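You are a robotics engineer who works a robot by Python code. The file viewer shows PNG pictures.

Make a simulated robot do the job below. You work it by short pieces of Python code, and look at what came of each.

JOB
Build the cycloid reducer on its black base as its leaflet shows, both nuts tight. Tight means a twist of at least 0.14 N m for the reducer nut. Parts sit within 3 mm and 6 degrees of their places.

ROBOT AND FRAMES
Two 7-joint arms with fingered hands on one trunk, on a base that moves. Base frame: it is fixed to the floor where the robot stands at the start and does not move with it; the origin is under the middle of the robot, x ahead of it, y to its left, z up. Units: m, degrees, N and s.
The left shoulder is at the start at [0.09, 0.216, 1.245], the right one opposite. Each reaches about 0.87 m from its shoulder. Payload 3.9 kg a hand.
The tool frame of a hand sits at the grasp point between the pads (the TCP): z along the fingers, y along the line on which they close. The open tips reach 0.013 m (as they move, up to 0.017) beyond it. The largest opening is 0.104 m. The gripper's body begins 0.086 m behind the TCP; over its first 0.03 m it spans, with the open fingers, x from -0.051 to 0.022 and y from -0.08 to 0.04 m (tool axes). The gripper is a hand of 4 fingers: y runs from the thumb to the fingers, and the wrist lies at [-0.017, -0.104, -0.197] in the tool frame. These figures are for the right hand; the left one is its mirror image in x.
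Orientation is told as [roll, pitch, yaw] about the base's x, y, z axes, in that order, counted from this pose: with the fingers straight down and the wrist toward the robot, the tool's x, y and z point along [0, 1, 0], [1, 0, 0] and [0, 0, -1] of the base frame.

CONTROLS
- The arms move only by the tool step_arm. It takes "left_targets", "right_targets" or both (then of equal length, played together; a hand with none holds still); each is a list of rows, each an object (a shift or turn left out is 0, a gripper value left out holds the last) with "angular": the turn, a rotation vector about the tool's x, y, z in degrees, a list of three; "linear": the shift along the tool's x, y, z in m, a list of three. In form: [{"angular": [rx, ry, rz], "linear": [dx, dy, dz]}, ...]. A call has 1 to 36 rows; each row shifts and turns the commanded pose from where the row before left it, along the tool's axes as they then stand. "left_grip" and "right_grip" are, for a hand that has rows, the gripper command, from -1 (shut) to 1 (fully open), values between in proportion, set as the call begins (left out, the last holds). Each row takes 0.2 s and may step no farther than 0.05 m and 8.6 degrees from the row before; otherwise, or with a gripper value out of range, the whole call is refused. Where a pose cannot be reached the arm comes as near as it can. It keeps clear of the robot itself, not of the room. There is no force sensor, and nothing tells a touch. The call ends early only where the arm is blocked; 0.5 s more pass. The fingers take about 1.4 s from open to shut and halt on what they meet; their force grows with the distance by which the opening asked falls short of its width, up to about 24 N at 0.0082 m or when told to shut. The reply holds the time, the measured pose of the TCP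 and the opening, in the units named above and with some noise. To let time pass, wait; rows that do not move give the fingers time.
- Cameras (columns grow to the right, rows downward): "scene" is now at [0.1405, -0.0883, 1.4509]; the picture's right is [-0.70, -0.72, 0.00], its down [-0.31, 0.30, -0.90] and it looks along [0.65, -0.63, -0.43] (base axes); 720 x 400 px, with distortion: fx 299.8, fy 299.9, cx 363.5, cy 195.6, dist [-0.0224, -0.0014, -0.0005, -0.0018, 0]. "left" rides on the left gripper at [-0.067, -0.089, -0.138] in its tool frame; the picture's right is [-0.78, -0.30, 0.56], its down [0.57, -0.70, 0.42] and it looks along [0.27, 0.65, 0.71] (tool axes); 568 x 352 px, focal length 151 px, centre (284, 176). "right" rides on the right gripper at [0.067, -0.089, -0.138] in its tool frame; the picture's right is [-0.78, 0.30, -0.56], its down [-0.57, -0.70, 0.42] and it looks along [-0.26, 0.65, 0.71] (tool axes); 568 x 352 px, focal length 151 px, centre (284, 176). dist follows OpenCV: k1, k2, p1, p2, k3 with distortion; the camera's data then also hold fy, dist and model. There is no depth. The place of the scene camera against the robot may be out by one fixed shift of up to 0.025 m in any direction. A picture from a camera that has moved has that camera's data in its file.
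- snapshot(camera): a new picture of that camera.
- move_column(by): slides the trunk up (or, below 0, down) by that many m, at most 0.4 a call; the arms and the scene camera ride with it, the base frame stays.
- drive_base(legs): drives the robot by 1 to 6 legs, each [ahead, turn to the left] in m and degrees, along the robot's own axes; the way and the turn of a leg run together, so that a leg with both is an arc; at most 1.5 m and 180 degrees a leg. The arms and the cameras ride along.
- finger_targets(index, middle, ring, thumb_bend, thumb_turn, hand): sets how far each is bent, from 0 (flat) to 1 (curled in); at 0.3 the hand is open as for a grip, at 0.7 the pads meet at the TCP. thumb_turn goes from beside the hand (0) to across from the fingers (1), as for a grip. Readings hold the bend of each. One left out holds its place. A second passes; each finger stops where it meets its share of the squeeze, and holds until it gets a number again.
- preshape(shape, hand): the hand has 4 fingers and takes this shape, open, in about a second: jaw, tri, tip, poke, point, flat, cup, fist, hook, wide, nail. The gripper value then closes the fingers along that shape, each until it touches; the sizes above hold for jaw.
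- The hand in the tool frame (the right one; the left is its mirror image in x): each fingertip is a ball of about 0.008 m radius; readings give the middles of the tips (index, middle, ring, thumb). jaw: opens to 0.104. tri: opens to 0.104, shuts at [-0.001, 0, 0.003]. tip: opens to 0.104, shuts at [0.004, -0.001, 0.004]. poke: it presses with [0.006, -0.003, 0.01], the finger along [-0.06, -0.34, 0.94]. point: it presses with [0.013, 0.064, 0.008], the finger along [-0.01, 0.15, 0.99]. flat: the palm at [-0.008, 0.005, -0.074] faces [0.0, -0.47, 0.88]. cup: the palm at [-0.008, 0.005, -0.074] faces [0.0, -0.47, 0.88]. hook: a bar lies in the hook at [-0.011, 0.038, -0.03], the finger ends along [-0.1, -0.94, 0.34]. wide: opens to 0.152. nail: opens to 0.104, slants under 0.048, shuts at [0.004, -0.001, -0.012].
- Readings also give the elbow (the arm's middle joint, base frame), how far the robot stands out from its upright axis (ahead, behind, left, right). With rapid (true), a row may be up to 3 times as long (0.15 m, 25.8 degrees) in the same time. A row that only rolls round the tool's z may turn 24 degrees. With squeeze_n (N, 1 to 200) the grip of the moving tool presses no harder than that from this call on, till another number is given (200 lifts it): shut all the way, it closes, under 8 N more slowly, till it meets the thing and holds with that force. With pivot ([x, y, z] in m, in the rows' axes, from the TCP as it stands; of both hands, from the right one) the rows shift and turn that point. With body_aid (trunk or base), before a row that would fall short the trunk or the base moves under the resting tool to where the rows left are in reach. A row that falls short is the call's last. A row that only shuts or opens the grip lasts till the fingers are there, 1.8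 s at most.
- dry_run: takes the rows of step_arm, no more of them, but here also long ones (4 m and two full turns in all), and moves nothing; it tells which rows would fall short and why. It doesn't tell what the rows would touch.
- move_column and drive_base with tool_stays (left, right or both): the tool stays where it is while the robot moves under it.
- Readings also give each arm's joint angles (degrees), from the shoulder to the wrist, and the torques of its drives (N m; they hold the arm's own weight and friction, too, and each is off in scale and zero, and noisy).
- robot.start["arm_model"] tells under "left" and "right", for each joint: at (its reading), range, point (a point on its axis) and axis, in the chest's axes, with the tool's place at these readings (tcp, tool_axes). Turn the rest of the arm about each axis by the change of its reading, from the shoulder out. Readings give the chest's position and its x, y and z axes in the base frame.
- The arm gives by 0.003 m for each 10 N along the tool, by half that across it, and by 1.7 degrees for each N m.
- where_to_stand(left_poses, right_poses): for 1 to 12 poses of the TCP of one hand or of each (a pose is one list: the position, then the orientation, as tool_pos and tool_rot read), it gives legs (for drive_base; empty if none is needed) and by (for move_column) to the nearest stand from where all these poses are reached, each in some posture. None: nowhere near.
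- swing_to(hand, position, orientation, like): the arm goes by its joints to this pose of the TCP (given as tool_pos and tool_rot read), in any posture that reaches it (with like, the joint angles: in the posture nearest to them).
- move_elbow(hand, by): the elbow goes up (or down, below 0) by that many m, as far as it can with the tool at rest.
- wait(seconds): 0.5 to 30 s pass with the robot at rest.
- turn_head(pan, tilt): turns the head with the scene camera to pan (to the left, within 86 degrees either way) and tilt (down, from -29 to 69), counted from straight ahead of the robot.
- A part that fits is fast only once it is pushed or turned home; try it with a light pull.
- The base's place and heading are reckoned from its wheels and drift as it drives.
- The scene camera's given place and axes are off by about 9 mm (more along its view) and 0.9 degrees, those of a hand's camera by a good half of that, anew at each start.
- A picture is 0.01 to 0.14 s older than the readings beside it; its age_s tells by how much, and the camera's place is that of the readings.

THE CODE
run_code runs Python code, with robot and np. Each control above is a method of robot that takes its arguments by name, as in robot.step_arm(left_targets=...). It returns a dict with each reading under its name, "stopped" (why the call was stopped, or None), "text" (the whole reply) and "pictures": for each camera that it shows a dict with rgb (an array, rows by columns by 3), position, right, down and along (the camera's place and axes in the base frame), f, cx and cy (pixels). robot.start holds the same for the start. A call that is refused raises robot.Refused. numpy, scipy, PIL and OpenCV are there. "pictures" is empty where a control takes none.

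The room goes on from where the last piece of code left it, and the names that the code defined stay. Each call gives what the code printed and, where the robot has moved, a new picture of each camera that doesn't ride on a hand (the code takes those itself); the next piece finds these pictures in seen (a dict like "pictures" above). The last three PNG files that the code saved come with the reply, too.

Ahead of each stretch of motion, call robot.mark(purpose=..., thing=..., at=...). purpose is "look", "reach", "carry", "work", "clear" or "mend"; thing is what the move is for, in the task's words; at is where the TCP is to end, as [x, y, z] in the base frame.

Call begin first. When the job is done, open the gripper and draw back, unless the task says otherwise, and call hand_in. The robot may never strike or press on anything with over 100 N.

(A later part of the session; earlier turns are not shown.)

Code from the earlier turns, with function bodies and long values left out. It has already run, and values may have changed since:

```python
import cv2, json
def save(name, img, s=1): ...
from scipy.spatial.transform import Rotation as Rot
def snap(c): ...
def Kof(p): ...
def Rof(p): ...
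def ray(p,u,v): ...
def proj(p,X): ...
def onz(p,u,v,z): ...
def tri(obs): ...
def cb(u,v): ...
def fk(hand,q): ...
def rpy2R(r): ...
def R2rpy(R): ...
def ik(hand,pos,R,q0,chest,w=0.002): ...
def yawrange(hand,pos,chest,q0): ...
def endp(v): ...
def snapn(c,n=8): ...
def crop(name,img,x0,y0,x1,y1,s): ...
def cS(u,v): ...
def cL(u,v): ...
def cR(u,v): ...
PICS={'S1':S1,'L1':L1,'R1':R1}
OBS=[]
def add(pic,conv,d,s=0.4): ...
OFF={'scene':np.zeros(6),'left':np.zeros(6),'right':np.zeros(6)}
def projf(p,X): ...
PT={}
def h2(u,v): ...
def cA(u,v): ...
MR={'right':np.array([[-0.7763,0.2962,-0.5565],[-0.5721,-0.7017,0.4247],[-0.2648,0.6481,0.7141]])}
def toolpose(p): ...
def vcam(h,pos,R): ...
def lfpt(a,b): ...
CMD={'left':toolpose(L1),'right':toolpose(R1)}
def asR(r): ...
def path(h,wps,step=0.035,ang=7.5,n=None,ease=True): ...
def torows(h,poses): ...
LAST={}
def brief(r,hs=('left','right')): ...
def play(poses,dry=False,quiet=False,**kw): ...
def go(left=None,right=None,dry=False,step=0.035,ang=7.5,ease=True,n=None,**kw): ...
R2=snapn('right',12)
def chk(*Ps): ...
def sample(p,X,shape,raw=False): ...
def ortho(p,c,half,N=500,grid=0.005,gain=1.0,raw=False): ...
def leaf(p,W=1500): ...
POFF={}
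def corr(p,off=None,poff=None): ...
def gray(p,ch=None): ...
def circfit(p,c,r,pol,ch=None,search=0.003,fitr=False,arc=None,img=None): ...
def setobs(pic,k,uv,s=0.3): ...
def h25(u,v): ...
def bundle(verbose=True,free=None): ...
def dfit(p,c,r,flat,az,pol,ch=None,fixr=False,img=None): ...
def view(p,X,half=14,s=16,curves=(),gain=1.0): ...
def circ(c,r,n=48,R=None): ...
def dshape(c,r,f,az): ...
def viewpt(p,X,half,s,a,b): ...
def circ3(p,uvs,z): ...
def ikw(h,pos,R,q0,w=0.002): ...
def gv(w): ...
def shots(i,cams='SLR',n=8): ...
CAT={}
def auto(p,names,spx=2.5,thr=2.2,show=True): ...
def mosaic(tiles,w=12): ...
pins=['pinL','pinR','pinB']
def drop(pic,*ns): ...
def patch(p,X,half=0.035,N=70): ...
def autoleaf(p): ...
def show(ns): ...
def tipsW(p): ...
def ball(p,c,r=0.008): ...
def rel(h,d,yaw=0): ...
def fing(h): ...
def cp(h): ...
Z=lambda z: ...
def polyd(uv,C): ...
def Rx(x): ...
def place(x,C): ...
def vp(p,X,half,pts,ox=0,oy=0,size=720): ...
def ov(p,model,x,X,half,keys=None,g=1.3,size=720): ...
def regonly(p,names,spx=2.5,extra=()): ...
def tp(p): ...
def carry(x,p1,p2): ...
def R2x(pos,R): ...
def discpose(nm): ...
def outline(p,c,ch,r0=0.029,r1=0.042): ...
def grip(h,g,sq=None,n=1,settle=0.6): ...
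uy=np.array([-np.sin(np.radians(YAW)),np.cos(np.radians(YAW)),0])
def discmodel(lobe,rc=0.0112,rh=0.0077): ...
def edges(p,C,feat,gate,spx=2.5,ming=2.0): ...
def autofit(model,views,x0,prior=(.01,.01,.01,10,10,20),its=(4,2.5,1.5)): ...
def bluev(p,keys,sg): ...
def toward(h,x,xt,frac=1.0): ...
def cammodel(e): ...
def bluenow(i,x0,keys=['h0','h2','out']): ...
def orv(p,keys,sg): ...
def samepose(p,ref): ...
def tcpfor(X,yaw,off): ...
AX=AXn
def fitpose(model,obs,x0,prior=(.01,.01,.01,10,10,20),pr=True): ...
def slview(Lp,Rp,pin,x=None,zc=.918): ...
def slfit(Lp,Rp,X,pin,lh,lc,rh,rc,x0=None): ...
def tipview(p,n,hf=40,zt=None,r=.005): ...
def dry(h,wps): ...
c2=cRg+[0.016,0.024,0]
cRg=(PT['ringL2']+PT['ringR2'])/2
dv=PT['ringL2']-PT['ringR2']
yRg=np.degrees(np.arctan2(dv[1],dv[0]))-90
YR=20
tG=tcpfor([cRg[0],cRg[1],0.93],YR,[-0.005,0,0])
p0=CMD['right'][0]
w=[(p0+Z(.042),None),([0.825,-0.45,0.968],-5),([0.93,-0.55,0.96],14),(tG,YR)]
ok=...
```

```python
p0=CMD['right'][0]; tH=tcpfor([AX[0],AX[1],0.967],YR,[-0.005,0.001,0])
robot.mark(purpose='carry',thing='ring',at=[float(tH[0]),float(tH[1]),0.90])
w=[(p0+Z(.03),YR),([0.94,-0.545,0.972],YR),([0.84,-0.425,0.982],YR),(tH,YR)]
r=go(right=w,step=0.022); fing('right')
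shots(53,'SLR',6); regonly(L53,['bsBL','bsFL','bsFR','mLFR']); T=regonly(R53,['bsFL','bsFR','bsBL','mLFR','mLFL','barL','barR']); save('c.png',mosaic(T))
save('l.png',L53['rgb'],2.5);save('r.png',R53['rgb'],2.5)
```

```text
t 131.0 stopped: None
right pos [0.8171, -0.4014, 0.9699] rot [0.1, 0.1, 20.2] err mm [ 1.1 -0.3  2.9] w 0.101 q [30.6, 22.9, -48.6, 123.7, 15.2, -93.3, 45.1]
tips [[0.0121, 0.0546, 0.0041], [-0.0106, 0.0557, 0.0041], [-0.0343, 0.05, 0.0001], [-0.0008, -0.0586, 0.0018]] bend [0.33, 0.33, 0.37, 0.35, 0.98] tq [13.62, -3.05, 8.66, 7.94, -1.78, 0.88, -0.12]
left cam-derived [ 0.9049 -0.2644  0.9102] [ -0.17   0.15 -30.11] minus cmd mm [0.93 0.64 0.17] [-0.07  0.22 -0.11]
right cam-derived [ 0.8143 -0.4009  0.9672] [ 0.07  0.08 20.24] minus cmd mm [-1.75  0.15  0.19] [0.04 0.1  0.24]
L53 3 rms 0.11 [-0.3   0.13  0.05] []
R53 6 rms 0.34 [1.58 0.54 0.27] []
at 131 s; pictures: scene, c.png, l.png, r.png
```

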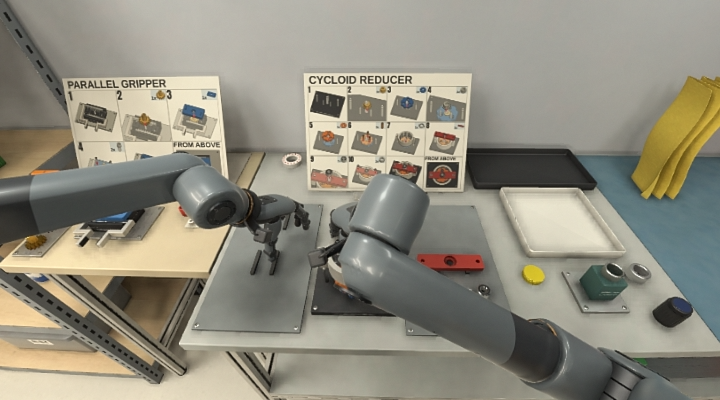

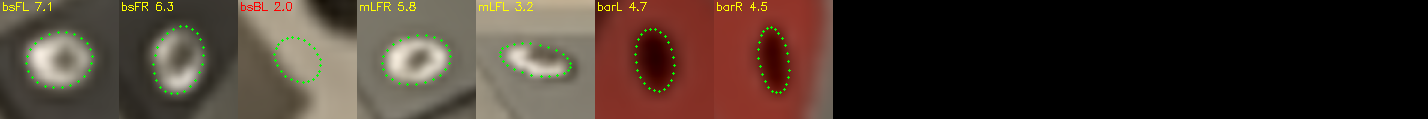

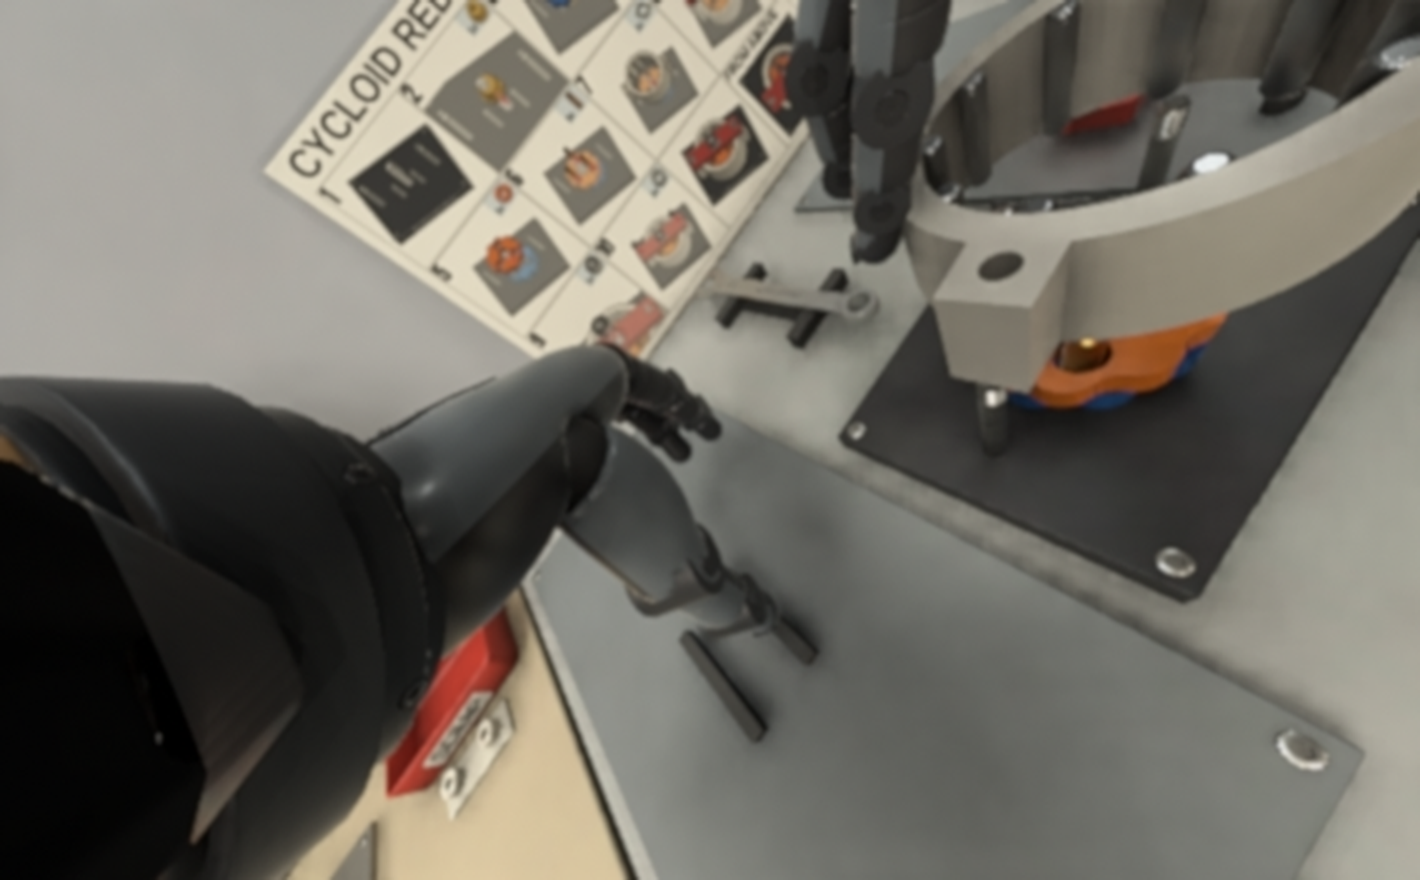

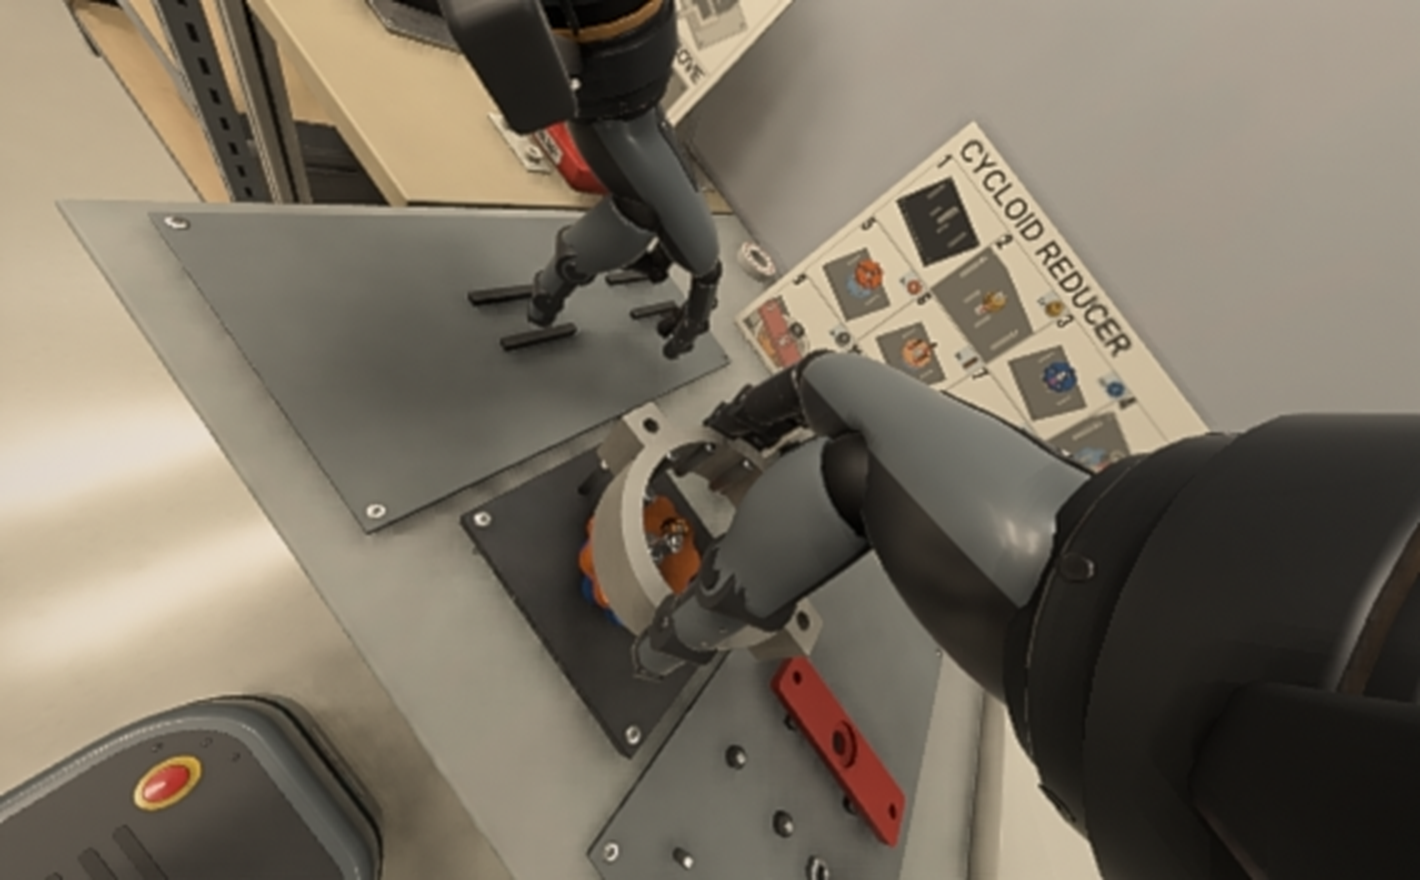

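```python
HR=0.037
def ringmodel(ri=.042,ro=.051,rh=.0043,e=.068,hw=.010,H=HR,s=.057):
    M={'hL':circ([0,s,H],rh,32),'hR':circ([0,-s,H],rh,32),'in':circ([0,0,H],ri,120),'out':circ([0,0,H],ro,120)[::-1],'bot':circ([0,0,0],ro,120)[::-1],'inb':circ([0,0,0],ri,120)}
    for nm,sg in (('L',1),('R',-1)):
        for z,zn in ((H,'t'),(0,'b')): M['e'+nm+zn]=np.array([[-hw,sg*.05,z],[-hw,sg*e,z],[hw,sg*e,z],[hw,sg*.05,z]])
    return M
MRG=ringmodel()
def grv(p,keys,sg,thr=95):
    g=p['f32'].mean(2); return (p,keys,g,g>thr,sg)
regonly(R52,['bsBL','bsBR','barL','bsFR'])
x52=autofit(MRG,[grv(R52,['hL','hR','in'],.4)],np.r_[cRg[:2],0.859,0,0,-4],prior=(.003,.003,.0003,.2,.2,3))
x0=carry(x52,R52,R53); print(x0.round(4))
xr=autofit(MRG,[grv(R53,['hL','hR','in'],.4),grv(L53,['hL'],.5,110)],x0,its=(7,3,1.5))
def dense(M): return {k:(v if len(v)>5 else np.vstack([np.linspace(v[i],v[i+1],12) for i in range(len(v)-1)])) for k,v in M.items()}
save('a.png',np.hstack([ov(R53,dense(MRG),xr,xr[:3]+Z(.02),65),ov(L53,dense(MRG),xr,xr[:3]+[-.005,.03,.02],110)]))
save('b.png',ov(R52,dense(MRG),x52,x52[:3]+Z(.02),65))
print('off mm',((xr[:3]-AX)*1000).round(1))
```

```text
R52 3 rms 0.4 [ 0.23  0.95 -0.25] []
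pose [ 0.9704 -0.5816  0.8586] tilt x,y [0.3 0.2] yaw -3.1 sd [0.23 0.12 0.2  0.17 0.18 0.18] rms 0.81
[('R52', 'hL', 32, np.float64(-0.38)), ('R52', 'hR', 29, np.float64(-0.34)), ('R52', 'in', 45, np.float64(0.0))]
[ 0.8189 -0.4072  0.9348  0.4272  0.0978 -2.5794]
pose [ 0.8181 -0.4097  0.9325] tilt x,y [-2.   1.4] yaw -2.9 sd [0.36 0.11 0.18 0.13 0.4  0.13] rms 0.83
[('R53', 'hL', 32, np.float64(-0.4)), ('R53', 'hR', 31, np.float64(-0.34)), ('R53', 'in', 43, np.float64(-0.0)), ('L53', 'hL', 32, np.float64(-0.4))]
off mm [-6.000e-01 -4.300e+00  9.325e+02]
at 131 s; pictures: a.png, b.png
```

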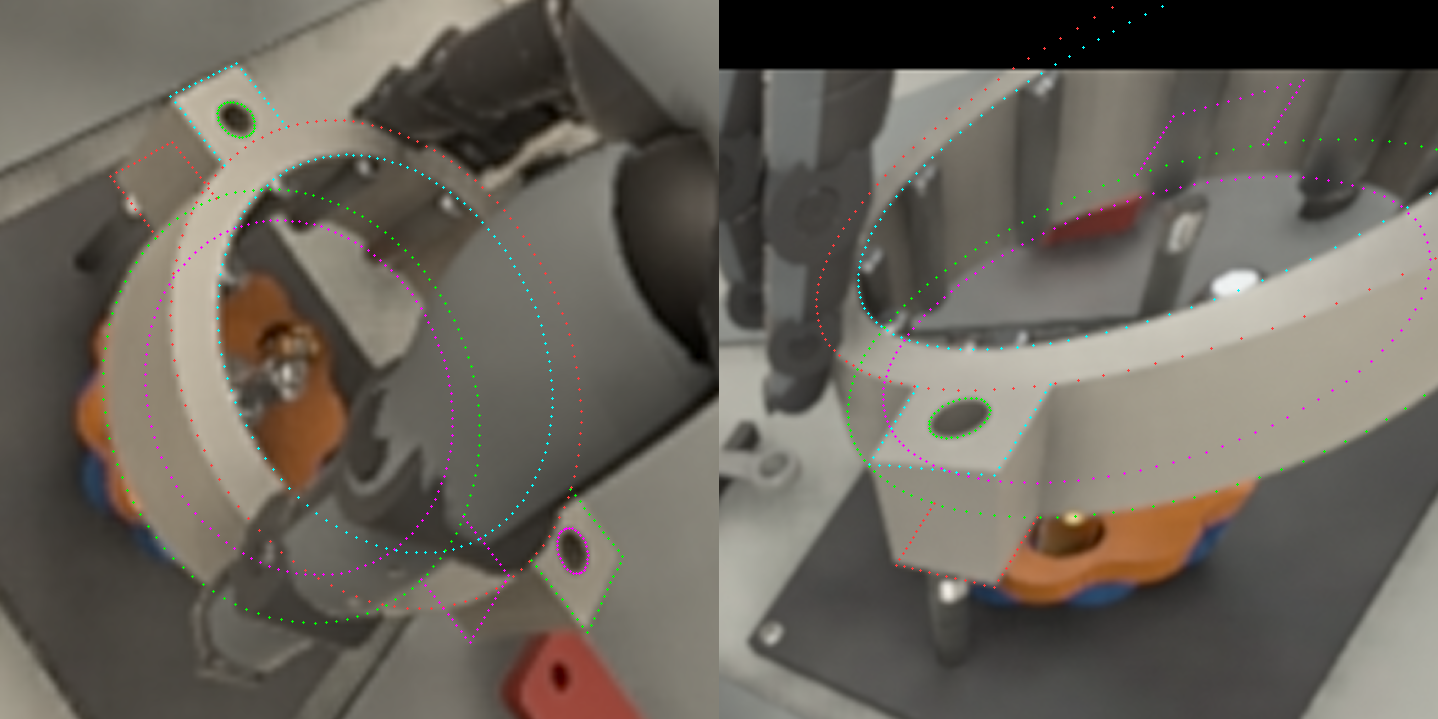

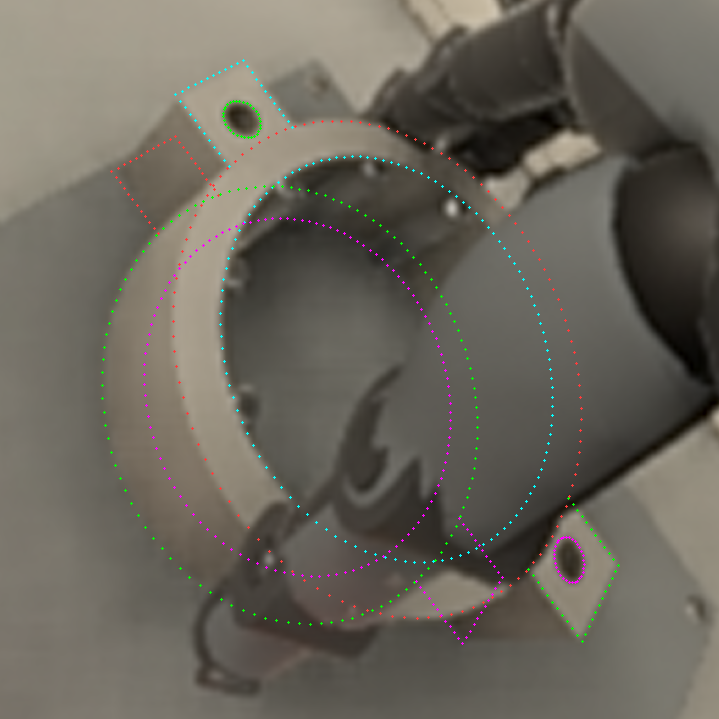

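```python
YAW=-4.12
r=go(right=[toward('right',xr,np.r_[AX[:2],0.9275,0,0,YAW])],n=4,ease=True); fing('right')
def ringnow(i,x0,Rprev,feats=['bsFL','bsFR','mLFR','mLFL','barL','barR']):
    Lp,Rp=shots(i,'LR',6); regonly(Lp,['bsBL','bsFL','bsFR','mLFR']); regonly(Rp,feats)
    x1=carry(x0,Rprev,Rp); print('carried',x1.round(4))
    x=autofit(MRG,[grv(Rp,['hL','hR','in'],.4),grv(Lp,['hL'],.5,110),grv(Lp,['in'],.8,125)],x1,its=(4,2.5,1.5))
    E=place(x,np.array([[0,.057,0],[0,-.057,0]])); print('off mm',((x[:3]-AX)*1000).round(1),'ear feet minus studs',((E-[PT['studL'],PT['studR']])*1000).round(1).tolist())
    save('a.png',np.hstack([ov(Rp,dense(MRG),x,x[:3]+Z(.02),65,['hL','hR','in','bot','eLb','eLt','eRb','eRt']),ov(Lp,dense(MRG),x,x[:3]+[-.005,.03,.02],100,['hL','hR','in','bot','eLb','eLt','inb'])])); return x
xr2=ringnow(54,xr,R53)
```

```text
t 132.3 stopped: None
right pos [0.8178, -0.3984, 0.9653] rot [1.3, -1.8, 18.9] err mm [ 1.8 -0.5  3.1] w 0.0641 q [29.7, 23.7, -49.6, 124.0, 13.3, -90.8, 47.4]
tips [[0.0105, 0.041, 0.0045], [-0.0109, 0.0317, 0.004], [-0.0326, 0.0379, -0.0004], [0.0004, -0.0432, 0.0021]] bend [0.43, 0.52, 0.47, 0.43, 0.99] tq [11.39, -1.69, 7.15, 6.25, -1.2, 0.51, -0.14]
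left cam-derived [ 0.9046 -0.2644  0.9104] [ -0.15   0.12 -30.11] minus cmd mm [0.61 0.55 0.44] [-0.07  0.18 -0.11]
right cam-derived [ 0.8159 -0.3968  0.9641] [ 1.36 -1.75 19.02] minus cmd mm [-0.03  1.13  1.92] [-0.11  0.17  0.29]
L54 3 rms 0.14 [-0.32  0.15  0.06] []
R54 6 rms 0.35 [ 0.41 -0.65 -0.56] []
carried [ 0.819  -0.4059  0.9284 -0.195   0.1171 -4.1012]
pose [ 0.8228 -0.4096  0.9308] tilt x,y [-4.2 -9.2] yaw 1.7 sd [1.63 1.99 2.7  3.63 1.57 1.19] rms 1.28
[('R54', 'hL', 8, np.float64(-0.18)), ('R54', 'in', 11, np.float64(-0.07)), ('L54', 'in', 4, np.float64(0.02))]
off mm [  4.1  -4.2 930.8] ear feet minus studs [[-1.4, -4.2, 3.6], [9.6, -3.8, 12.5]]
at 133 s; pictures: scene, a.png
```

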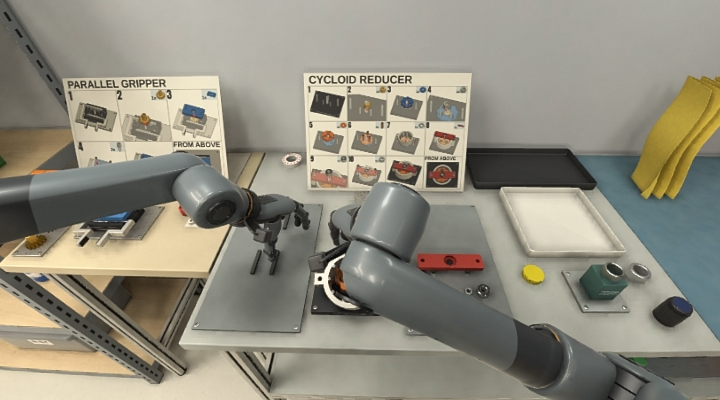

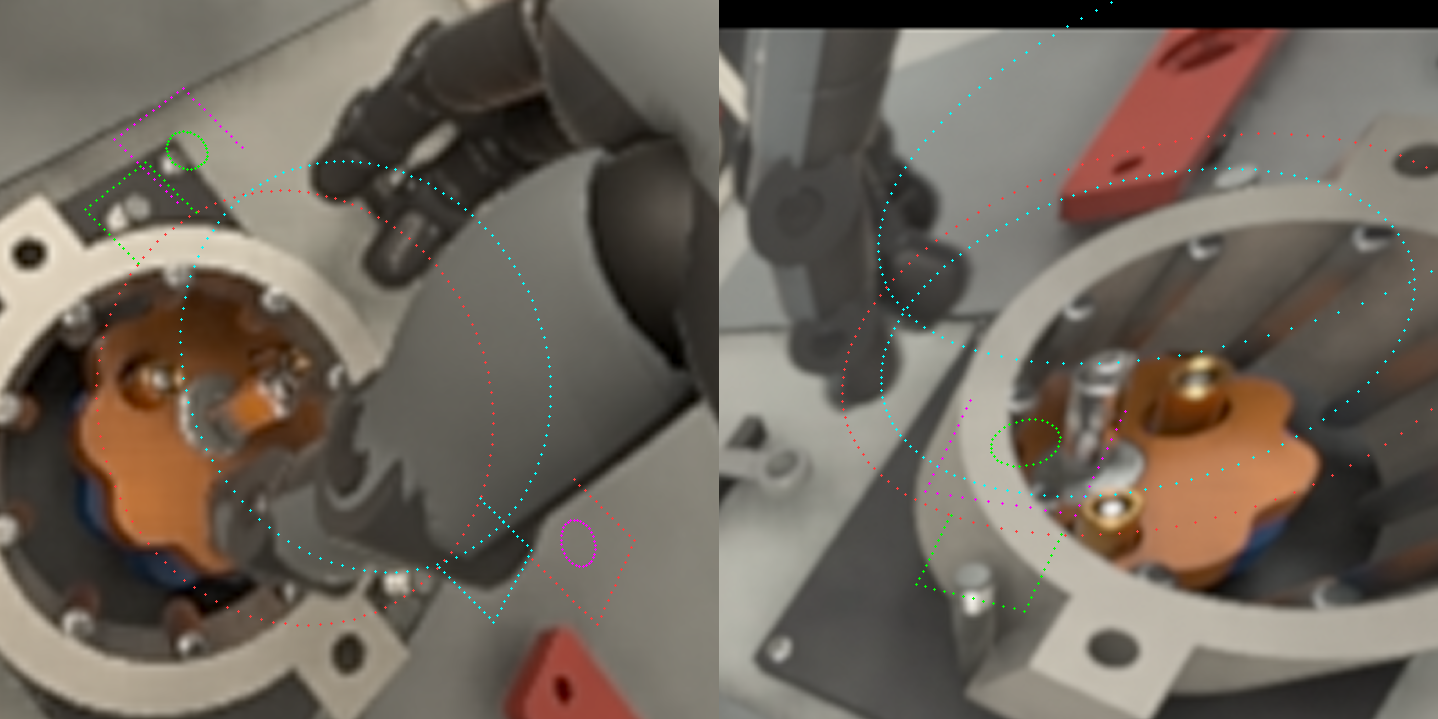

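```python
shots(55,'SLR',6)
save('l.png',L55['rgb'],2.5);save('r.png',R55['rgb'],2.5); crop('a.png',S55['rgb'],290,240,420,340,9)
print(np.abs(L55['f32']-L54['f32']).mean(),np.abs(R55['f32']-R54['f32']).mean())
```

```text
left cam-derived [ 0.9045 -0.2644  0.9104] [ -0.15   0.12 -30.11] minus cmd mm [0.51 0.55 0.43] [-0.07  0.18 -0.11]
right cam-derived [ 0.8161 -0.3967  0.964 ] [ 1.34 -1.75 19.02] minus cmd mm [0.18 1.18 1.84] [-0.12  0.17  0.3 ]
6.497306 5.540279
at 134 s; pictures: l.png, r.png, a.png
```

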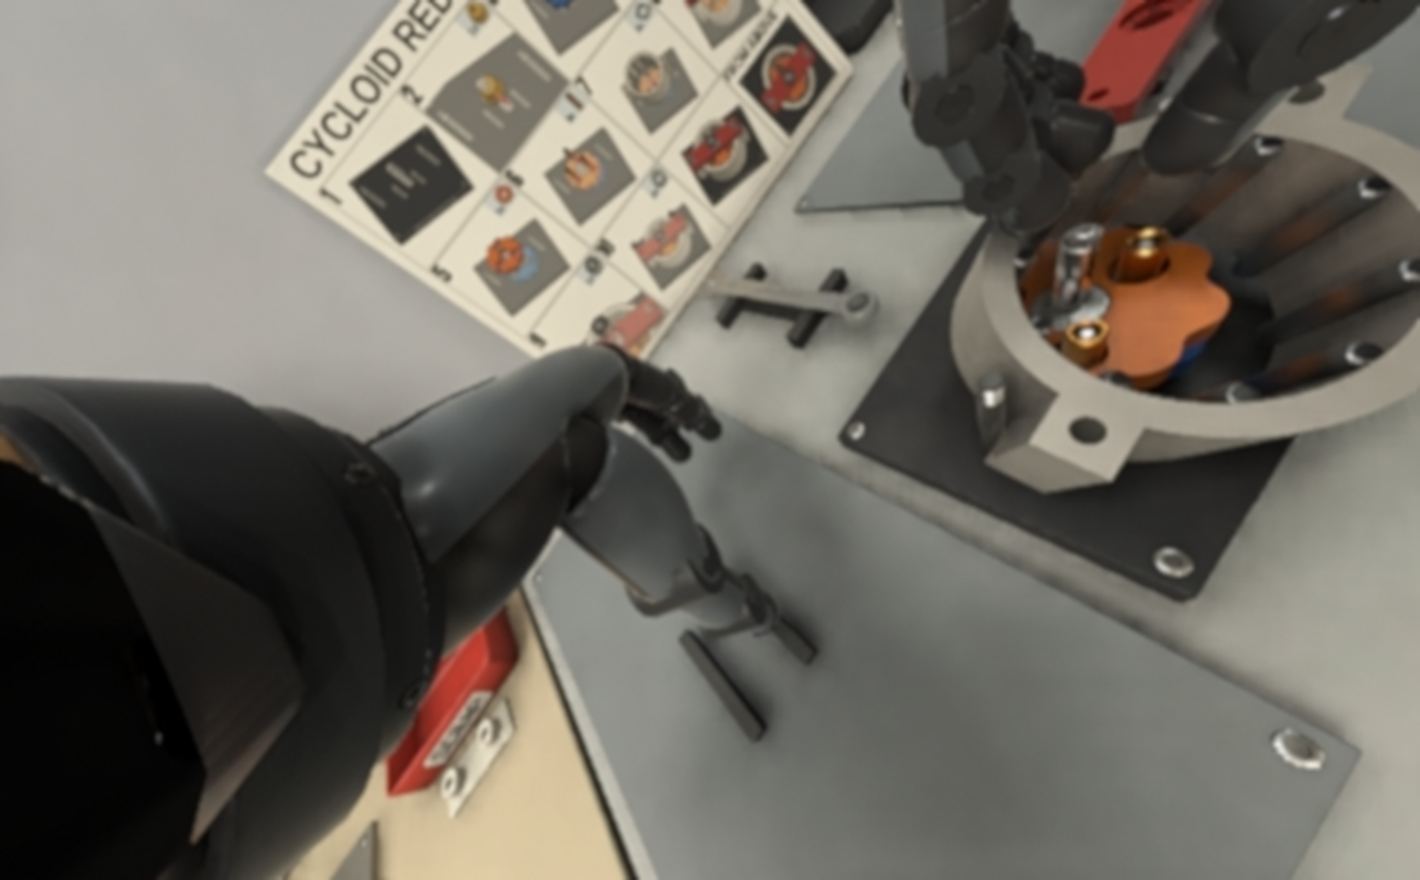

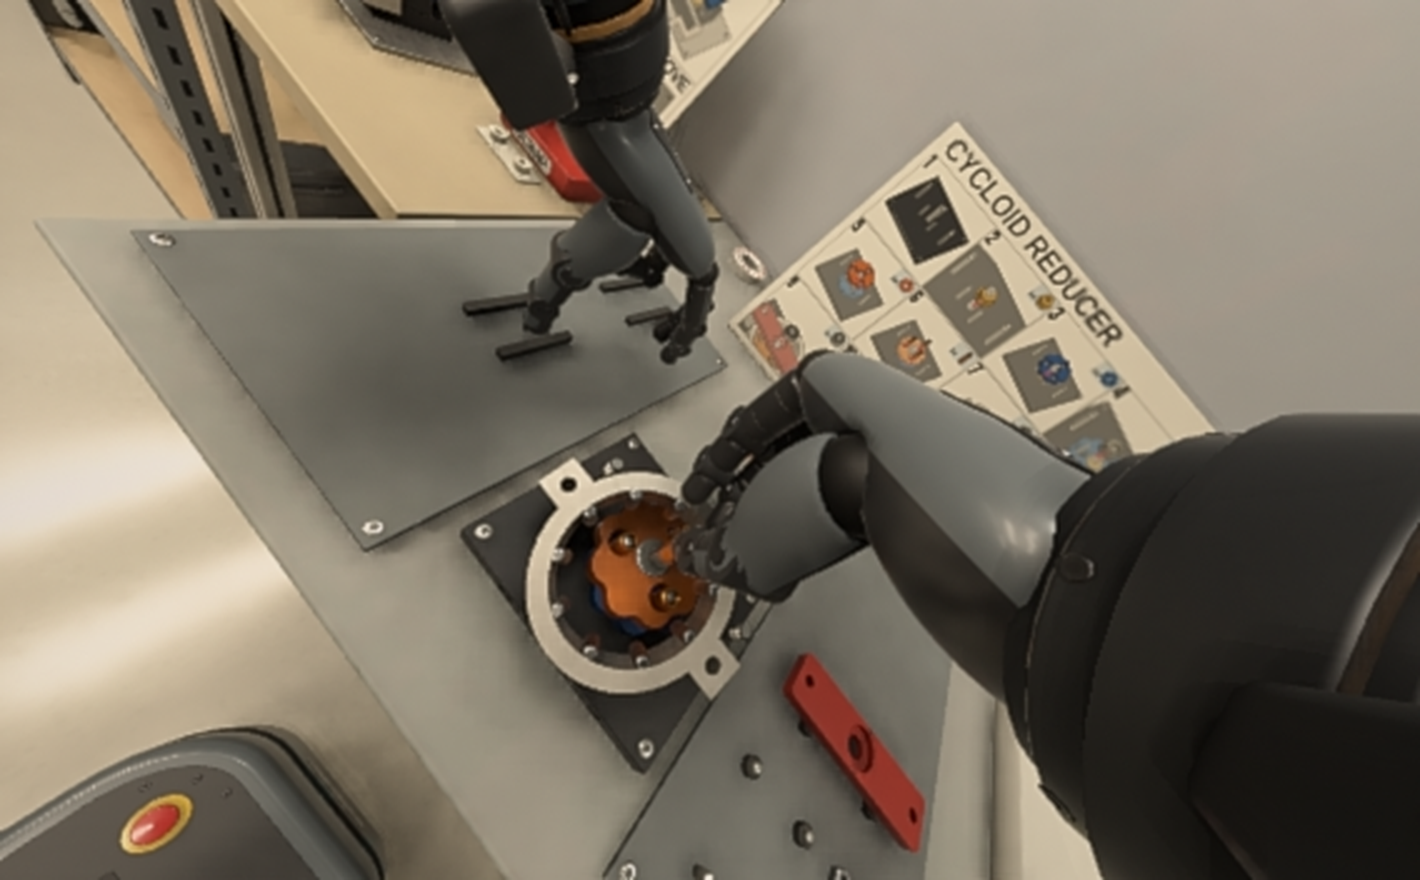

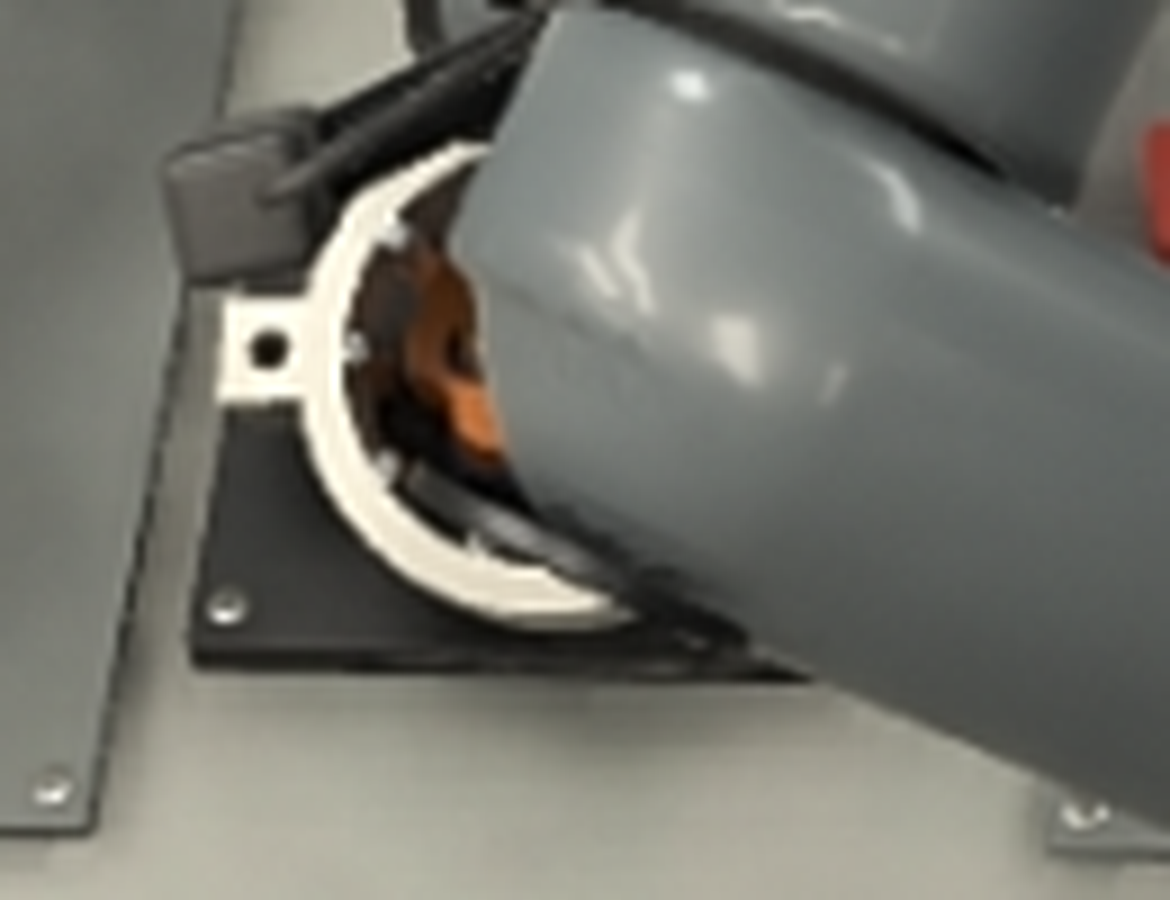

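```python
regonly(L55,['bsBL','bsFL','mLFR']); regonly(R55,['bsFL','bsFR','bsBL','mLFR','mLFL','barL','barR'])
hl=tri([(corr(L55),*h25(1087,430)),(corr(R55),*h25(568,484))]); hr=tri([(corr(L55),*h25(1305,93)),(corr(R55),*h25(712,665))]); print(hl,hr)
c=(hl[0]+hr[0])/2; best=None
x0=np.r_[c+HR*np.array([np.sin(np.radians(22)),0,-np.cos(np.radians(22))]),0,-22,-4]
M2=dict(MRG)
ob=[(L55,'in',[h25(*p) for p in [(1018,290),(1050,345),(1120,385),(1200,403),(1300,397),(1390,355),(1400,185),(1330,145),(1270,133)]],.6),(R55,'in',[h25(*p) for p in [(550,590),(565,530),(600,500),(645,490),(565,645),(610,668),(660,665),(700,638)]],.5),
(L55,'cL',[h25(1087,430)],.3),(R55,'cL',[h25(568,484)],.3),(L55,'cR',[h25(1305,93)],.6),(R55,'cR',[h25(712,665)],.3)]
M2['cL']=np.array([[0,.057,HR]]);M2['cR']=np.array([[0,-.057,HR]])
xf=fitpose(M2,ob,x0,prior=(.02,.02,.02,20,20,20))
xf=autofit(MRG,[grv(R55,['hL','hR','in'],.4),grv(L55,['hL'],.5,110),grv(L55,['in'],.8,110)],xf,its=(2.5,1.5))
B=place(xf,MRG['bot']); print('lowest',B[B[:,2].argmin()].round(4),'highest bottom',B[B[:,2].argmax()].round(4))
save('a.png',np.hstack([ov(R55,dense(MRG),xf,xf[:3]+Z(.02),60,['hL','hR','in','bot','eLb','eLt','eRb','eRt']),ov(L55,dense(MRG),xf,xf[:3]+[-.02,.01,.02],115,['hL','hR','in','bot','eLb','eLt','inb'])]))
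def profile(p,hp,x=0.0,N=700):
    a,A=tp(hp); t=(np.arange(N)+.5)/N*0.2; Y,Zz=np.meshgrid(t-0.1,t-0.16); P=a+Z(-.004)+np.c_[np.full(N*N,x),Y.ravel(),Zz.ravel()]@A.T
    im=np.clip(255*(np.clip(sample(p,P,(N,N)),0,255)/255)**(1/1.6),0,255).astype(np.uint8).copy()
    for i in range(0,N,35):
        for j in range(0,N,35): cv2.circle(im,(i,j),3 if (i,j)==(350,560) else 1,(0,255,0),-1)
    return im
save('b.png',np.hstack([profile(L7,R7),profile(L53,R53,0.012)]))
```

```text
L55 3 rms 0.11 [-0.3   0.13  0.09] []
R55 7 rms 0.32 [ 0.37 -0.65 -0.54] []
(array([ 0.79699312, -0.34185648,  0.91749511]), [0.0001, 0.0001]) (array([ 0.78843671, -0.45551243,  0.92301663]), [0.0001, 0.0001])
pose [ 0.8055 -0.4016  0.8857] tilt x,y [ -4.4 -20.4] yaw -3.9 sd [0.37 0.29 0.36 0.28 0.62 0.17] rms 1.19
pose [ 0.8063 -0.4021  0.8855] tilt x,y [ -4.6 -21.4] yaw -3.7 sd [0.14 0.1  0.13 0.13 0.28 0.08] rms 0.78
[('R55', 'hL', 32, np.float64(-0.5)), ('R55', 'hR', 32, np.float64(-0.37)), ('R55', 'in', 95, np.float64(-0.0)), ('L55', 'hL', 32, np.float64(-0.54)), ('L55', 'in', 70, np.float64(0.05))]
lowest [ 0.7601 -0.3917  0.8665] highest bottom [ 0.8524 -0.4125  0.9045]
at 134 s; pictures: a.png, b.png
```

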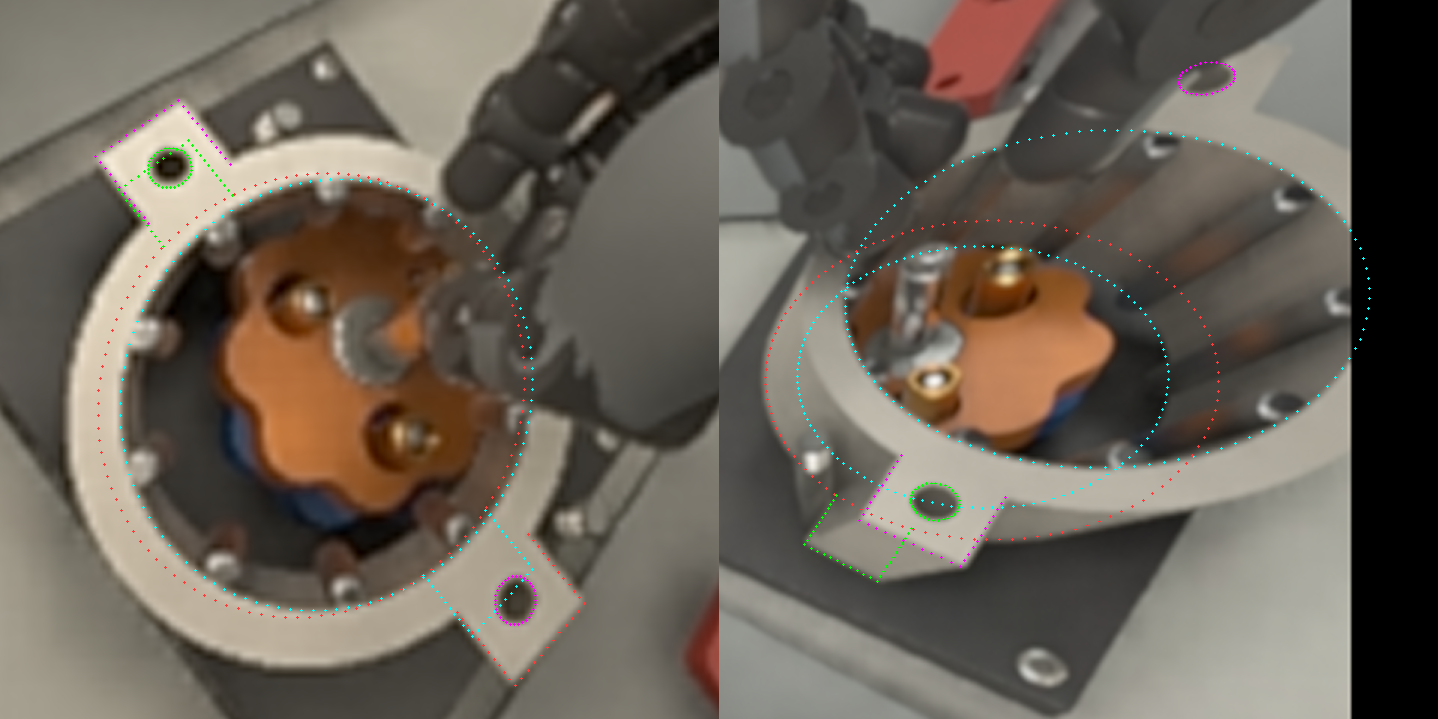

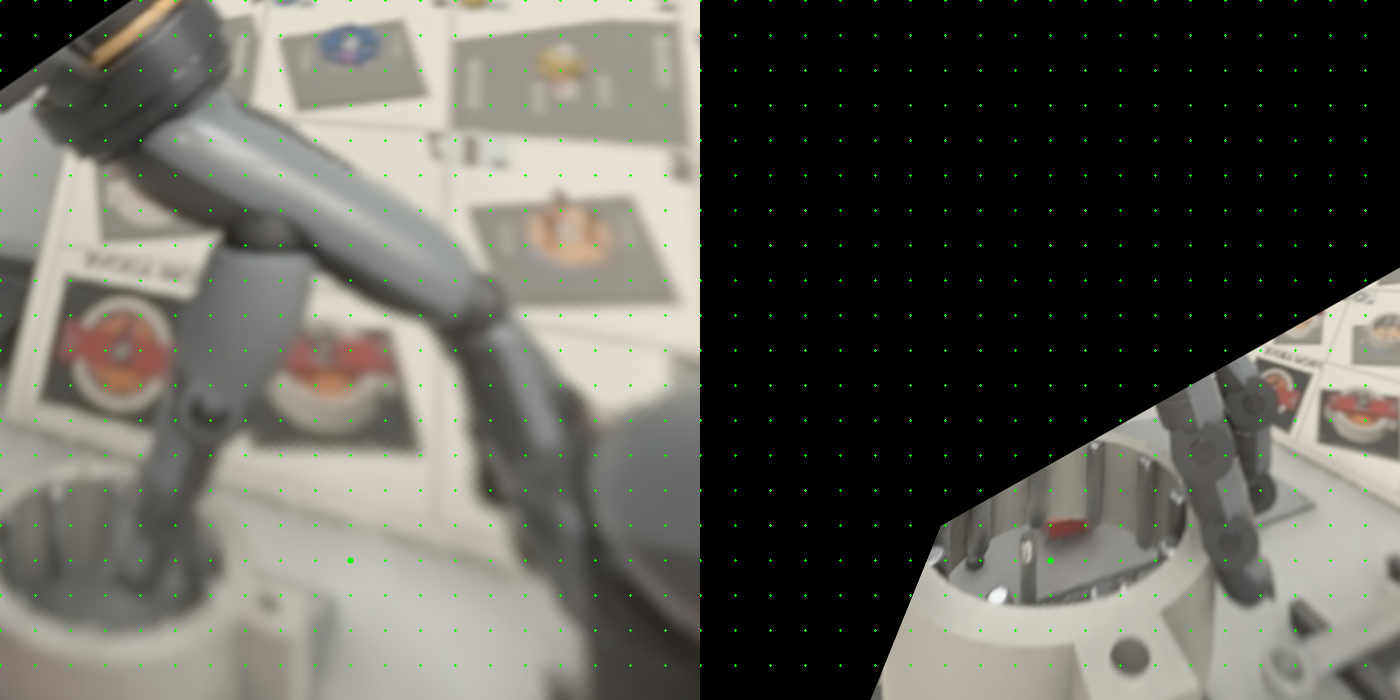

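```python
DZ=0.0045
def corr(p,off=None,poff=None):
    if p.get('done'): return p
    o=(off or OFF)[p['cam']]; R=Rof(p); q=dict(p)
    e=(poff if poff is not None else POFF).get(p.get('name'),np.zeros(6))
    q['position']=np.array(p['position'])+R.T@o[:3]+e[:3]
    if p['cam']!='scene': q['position']=q['position']-DZ*(R.T@MR[p['cam']][:,2])-Z(DZ)
    R2=Rot.from_rotvec(o[3:6]+e[3:6]).as_matrix()@R; q['right'],q['down'],q['along']=R2; q['done']=True
    return q
def carry(x,p1,p2):
    a,A=tp(p1);b,B=tp(p2); a=a-Z(DZ);b=b-Z(DZ); return R2x(b+B@A.T@(x[:3]-a),B@A.T@Rx(x))
def toward(h,x,xt,base=None):
    dR=Rx(xt)@Rx(x).T; p,R=base or CMD[h]; return np.array(xt[:3])+Z(DZ)+dR@(p-Z(DZ)-np.array(x[:3])),dR@R
def ringgrip(x,up=0.0):
    R=Rx(x)@rpy2R([0,0,90]); c=place(x,np.array([[0,-.0545,.0255+up]]))[0]+Z(DZ)
    return c-R@[-0.001,0,0.0035],R
g0=ringgrip(xf); print(g0[0].round(4),R2rpy(g0[1]).round(1))
# finger spheres (tool frame) at 40 mm opening, against studs, shaft and sleeves
FS=np.array([[x,y,z,r] for x in (.009,-.011) for y,z,r in ((.028,.004,.008),(.036,.008,.005),(.040,-.006,.009),(.044,-.03,.010))]+[[0,-.028,.003,.009],[0,-.038,-.015,.011],[0,-.045,-.04,.015],[-.03,.035,-.035,.011],[-.03,.0,-.05,.009]])
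OBST=[(PT['studL'],.004),(PT['studR'],.004),(AX+Z(.927),.006)]+[(PT[n]+Z(.0005),.005) for n in pins]
def clr(P,rad):
    out=[]
    for c,r in OBST:
        dh=np.linalg.norm(P[:,:2]-c[:2],axis=1)-r; dz=P[:,2]-c[2]; out.append((np.where(dz>0,np.hypot(np.maximum(dh,0),dz),dh)-rad).min())
    return (np.array(out)*1000).round(1)
for up in (0.02,0.01,0): g=ringgrip(xf,up); print(up,clr(g[0]-Z(DZ)+FS[:,:3]@g[1].T,FS[:,3]))
xA=np.array([0.8005,-0.4025,0.905,-2.5,-13,-3.8]); xB=np.array([0.803,-0.404,0.935,0,0,YAW]); xC=np.r_[AX[:2],0.935,0,0,YAW]; xD=np.r_[AX[:2],0.886,0,0,YAW]
p0=CMD['right'][0]
w=[(p0+Z(.022),None),(ringgrip(xf,.065)[0],rpy2R([0,0,80])),ringgrip(xf,.045)]
dry('right',w+[g0]+[ringgrip(x) for x in (xA,xB,xC,xD)])
g=ringgrip(xD); print('at release',clr(g[0]-Z(DZ)+(FS[:,:3]-np.sign(FS[:,1:2])*[0,.006,0])@g[1].T,FS[:,3]))
```

```text
[ 0.7907 -0.454   0.9195] [-21.6   3.2  85.7]
0.02 [59.6 25.2 12.1 34.1 21.6 41.5]
0.01 [57.1 21.1  7.8 28.6 12.1 33.9]
0 [56.  18.6  4.1 23.3  2.8 27.7]
every row is in reach
at release [63.6  6.2  7.8 30.9  0.1 18.1]
at 134 s; pictures: scene
```

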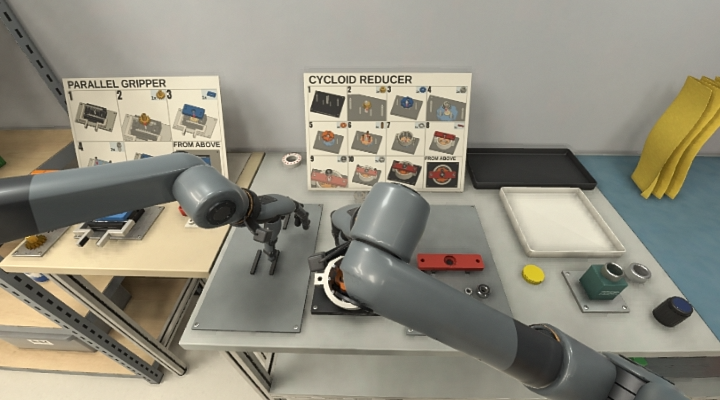

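```python
robot.mark(purpose='mend',thing='ring',at=[float(v) for v in g0[0]])
r=go(right=w,step=0.03)
r=robot.preshape(shape='tri',hand='right'); LAST.update(r)
r=go(right=[ringgrip(xf,.028)],n=5,right_grip=gv(0.041),squeeze_n=200); fing('right')
shots(56,'SLR',6); regonly(L56,['bsBL','bsFL','mLFR']); T=regonly(R56,['bsFL','bsFR','bsBL','mLFR','mLFL','mRFL','barL','studL']); save('c.png',mosaic(T))
xf2=autofit(MRG,[grv(R56,['hL','hR','in'],.4),grv(L56,['hL'],.5,110),grv(L56,['in'],.8,110)],xf,its=(3,1.5))
a,A=tp(R56); TW=a-Z(DZ)+np.array(R56['tips'])[[0,1,3]]@A.T; print('tips in ring frame',((TW-xf2[:3])@Rx(xf2)*1000).round(1))
M3=dense(MRG); M3['f']=np.vstack([circ([t[0],t[1],HR],.0075,20) for t in (TW-xf2[:3])@Rx(xf2)])
save('a.png',np.hstack([ov(R56,M3,xf2,xf2[:3]+[0,-.03,.03],60,['hL','f','in','eRt']),ov(L56,M3,xf2,xf2[:3]+[-.02,-.01,.03],100,['hL','f','in','eLt'])]))
```

```text
t 137.4 stopped: None
right pos [0.777, -0.4493, 0.964] rot [-21.6, 3.1, 86.0] err mm [2.7 1.2 2.7] w 0.0002 q [25.0, 43.7, -41.6, 137.4, 46.1, -74.3, -22.8]
t 139.8 stopped: None
right pos [0.7815, -0.451, 0.9477] rot [-21.7, 3.1, 85.8] err mm [1.  0.8 2.2] w 0.0396 q [24.1, 43.6, -42.8, 135.4, 44.9, -72.1, -24.2]
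tips [[0.009, 0.0272, 0.0039], [-0.0103, 0.0282, 0.004], [-0.0296, -0.0065, -0.0549], [0.0001, -0.027, 0.0023]] bend [0.55, 0.55, 0.96, 0.55, 1.0] tq [10.26, 1.14, 7.88, 5.86, -0.92, 0.65, -0.1]
left cam-derived [ 0.9045 -0.2644  0.9104] [ -0.15   0.12 -30.11] minus cmd mm [0.52 0.56 0.44] [-0.07  0.18 -0.11]
right cam-derived [ 0.7819 -0.4501  0.9463] [-21.68   3.15  85.79] minus cmd mm [1.32 1.73 0.8 ] [ 0.03 -0.04  0.05]
L56 3 rms 0.12 [-0.31  0.12  0.09] []
R56 5 rms 0.42 [ 0.02 -0.22 -0.25] [('mLFR', [1.0, 0.3])]
pose [ 0.806  -0.402   0.8859] tilt x,y [ -4.8 -20.8] yaw -3.6 sd [0.22 0.16 0.12 0.16 0.31 0.1 ] rms 0.89
[('R56', 'hL', 20, np.float64(-0.37)), ('R56', 'hR', 32, np.float64(-0.41)), ('R56', 'in', 60, np.float64(-0.23)), ('L56', 'hL', 32, np.float64(-0.58)), ('L56', 'in', 80, np.float64(-0.09))]
tips in ring frame [[ -9.  -26.1  52.5]
 [ 10.3 -25.1  52.6]
 [ -0.2 -80.3  54. ]]
at 140 s; pictures: scene, c.png, a.png
```

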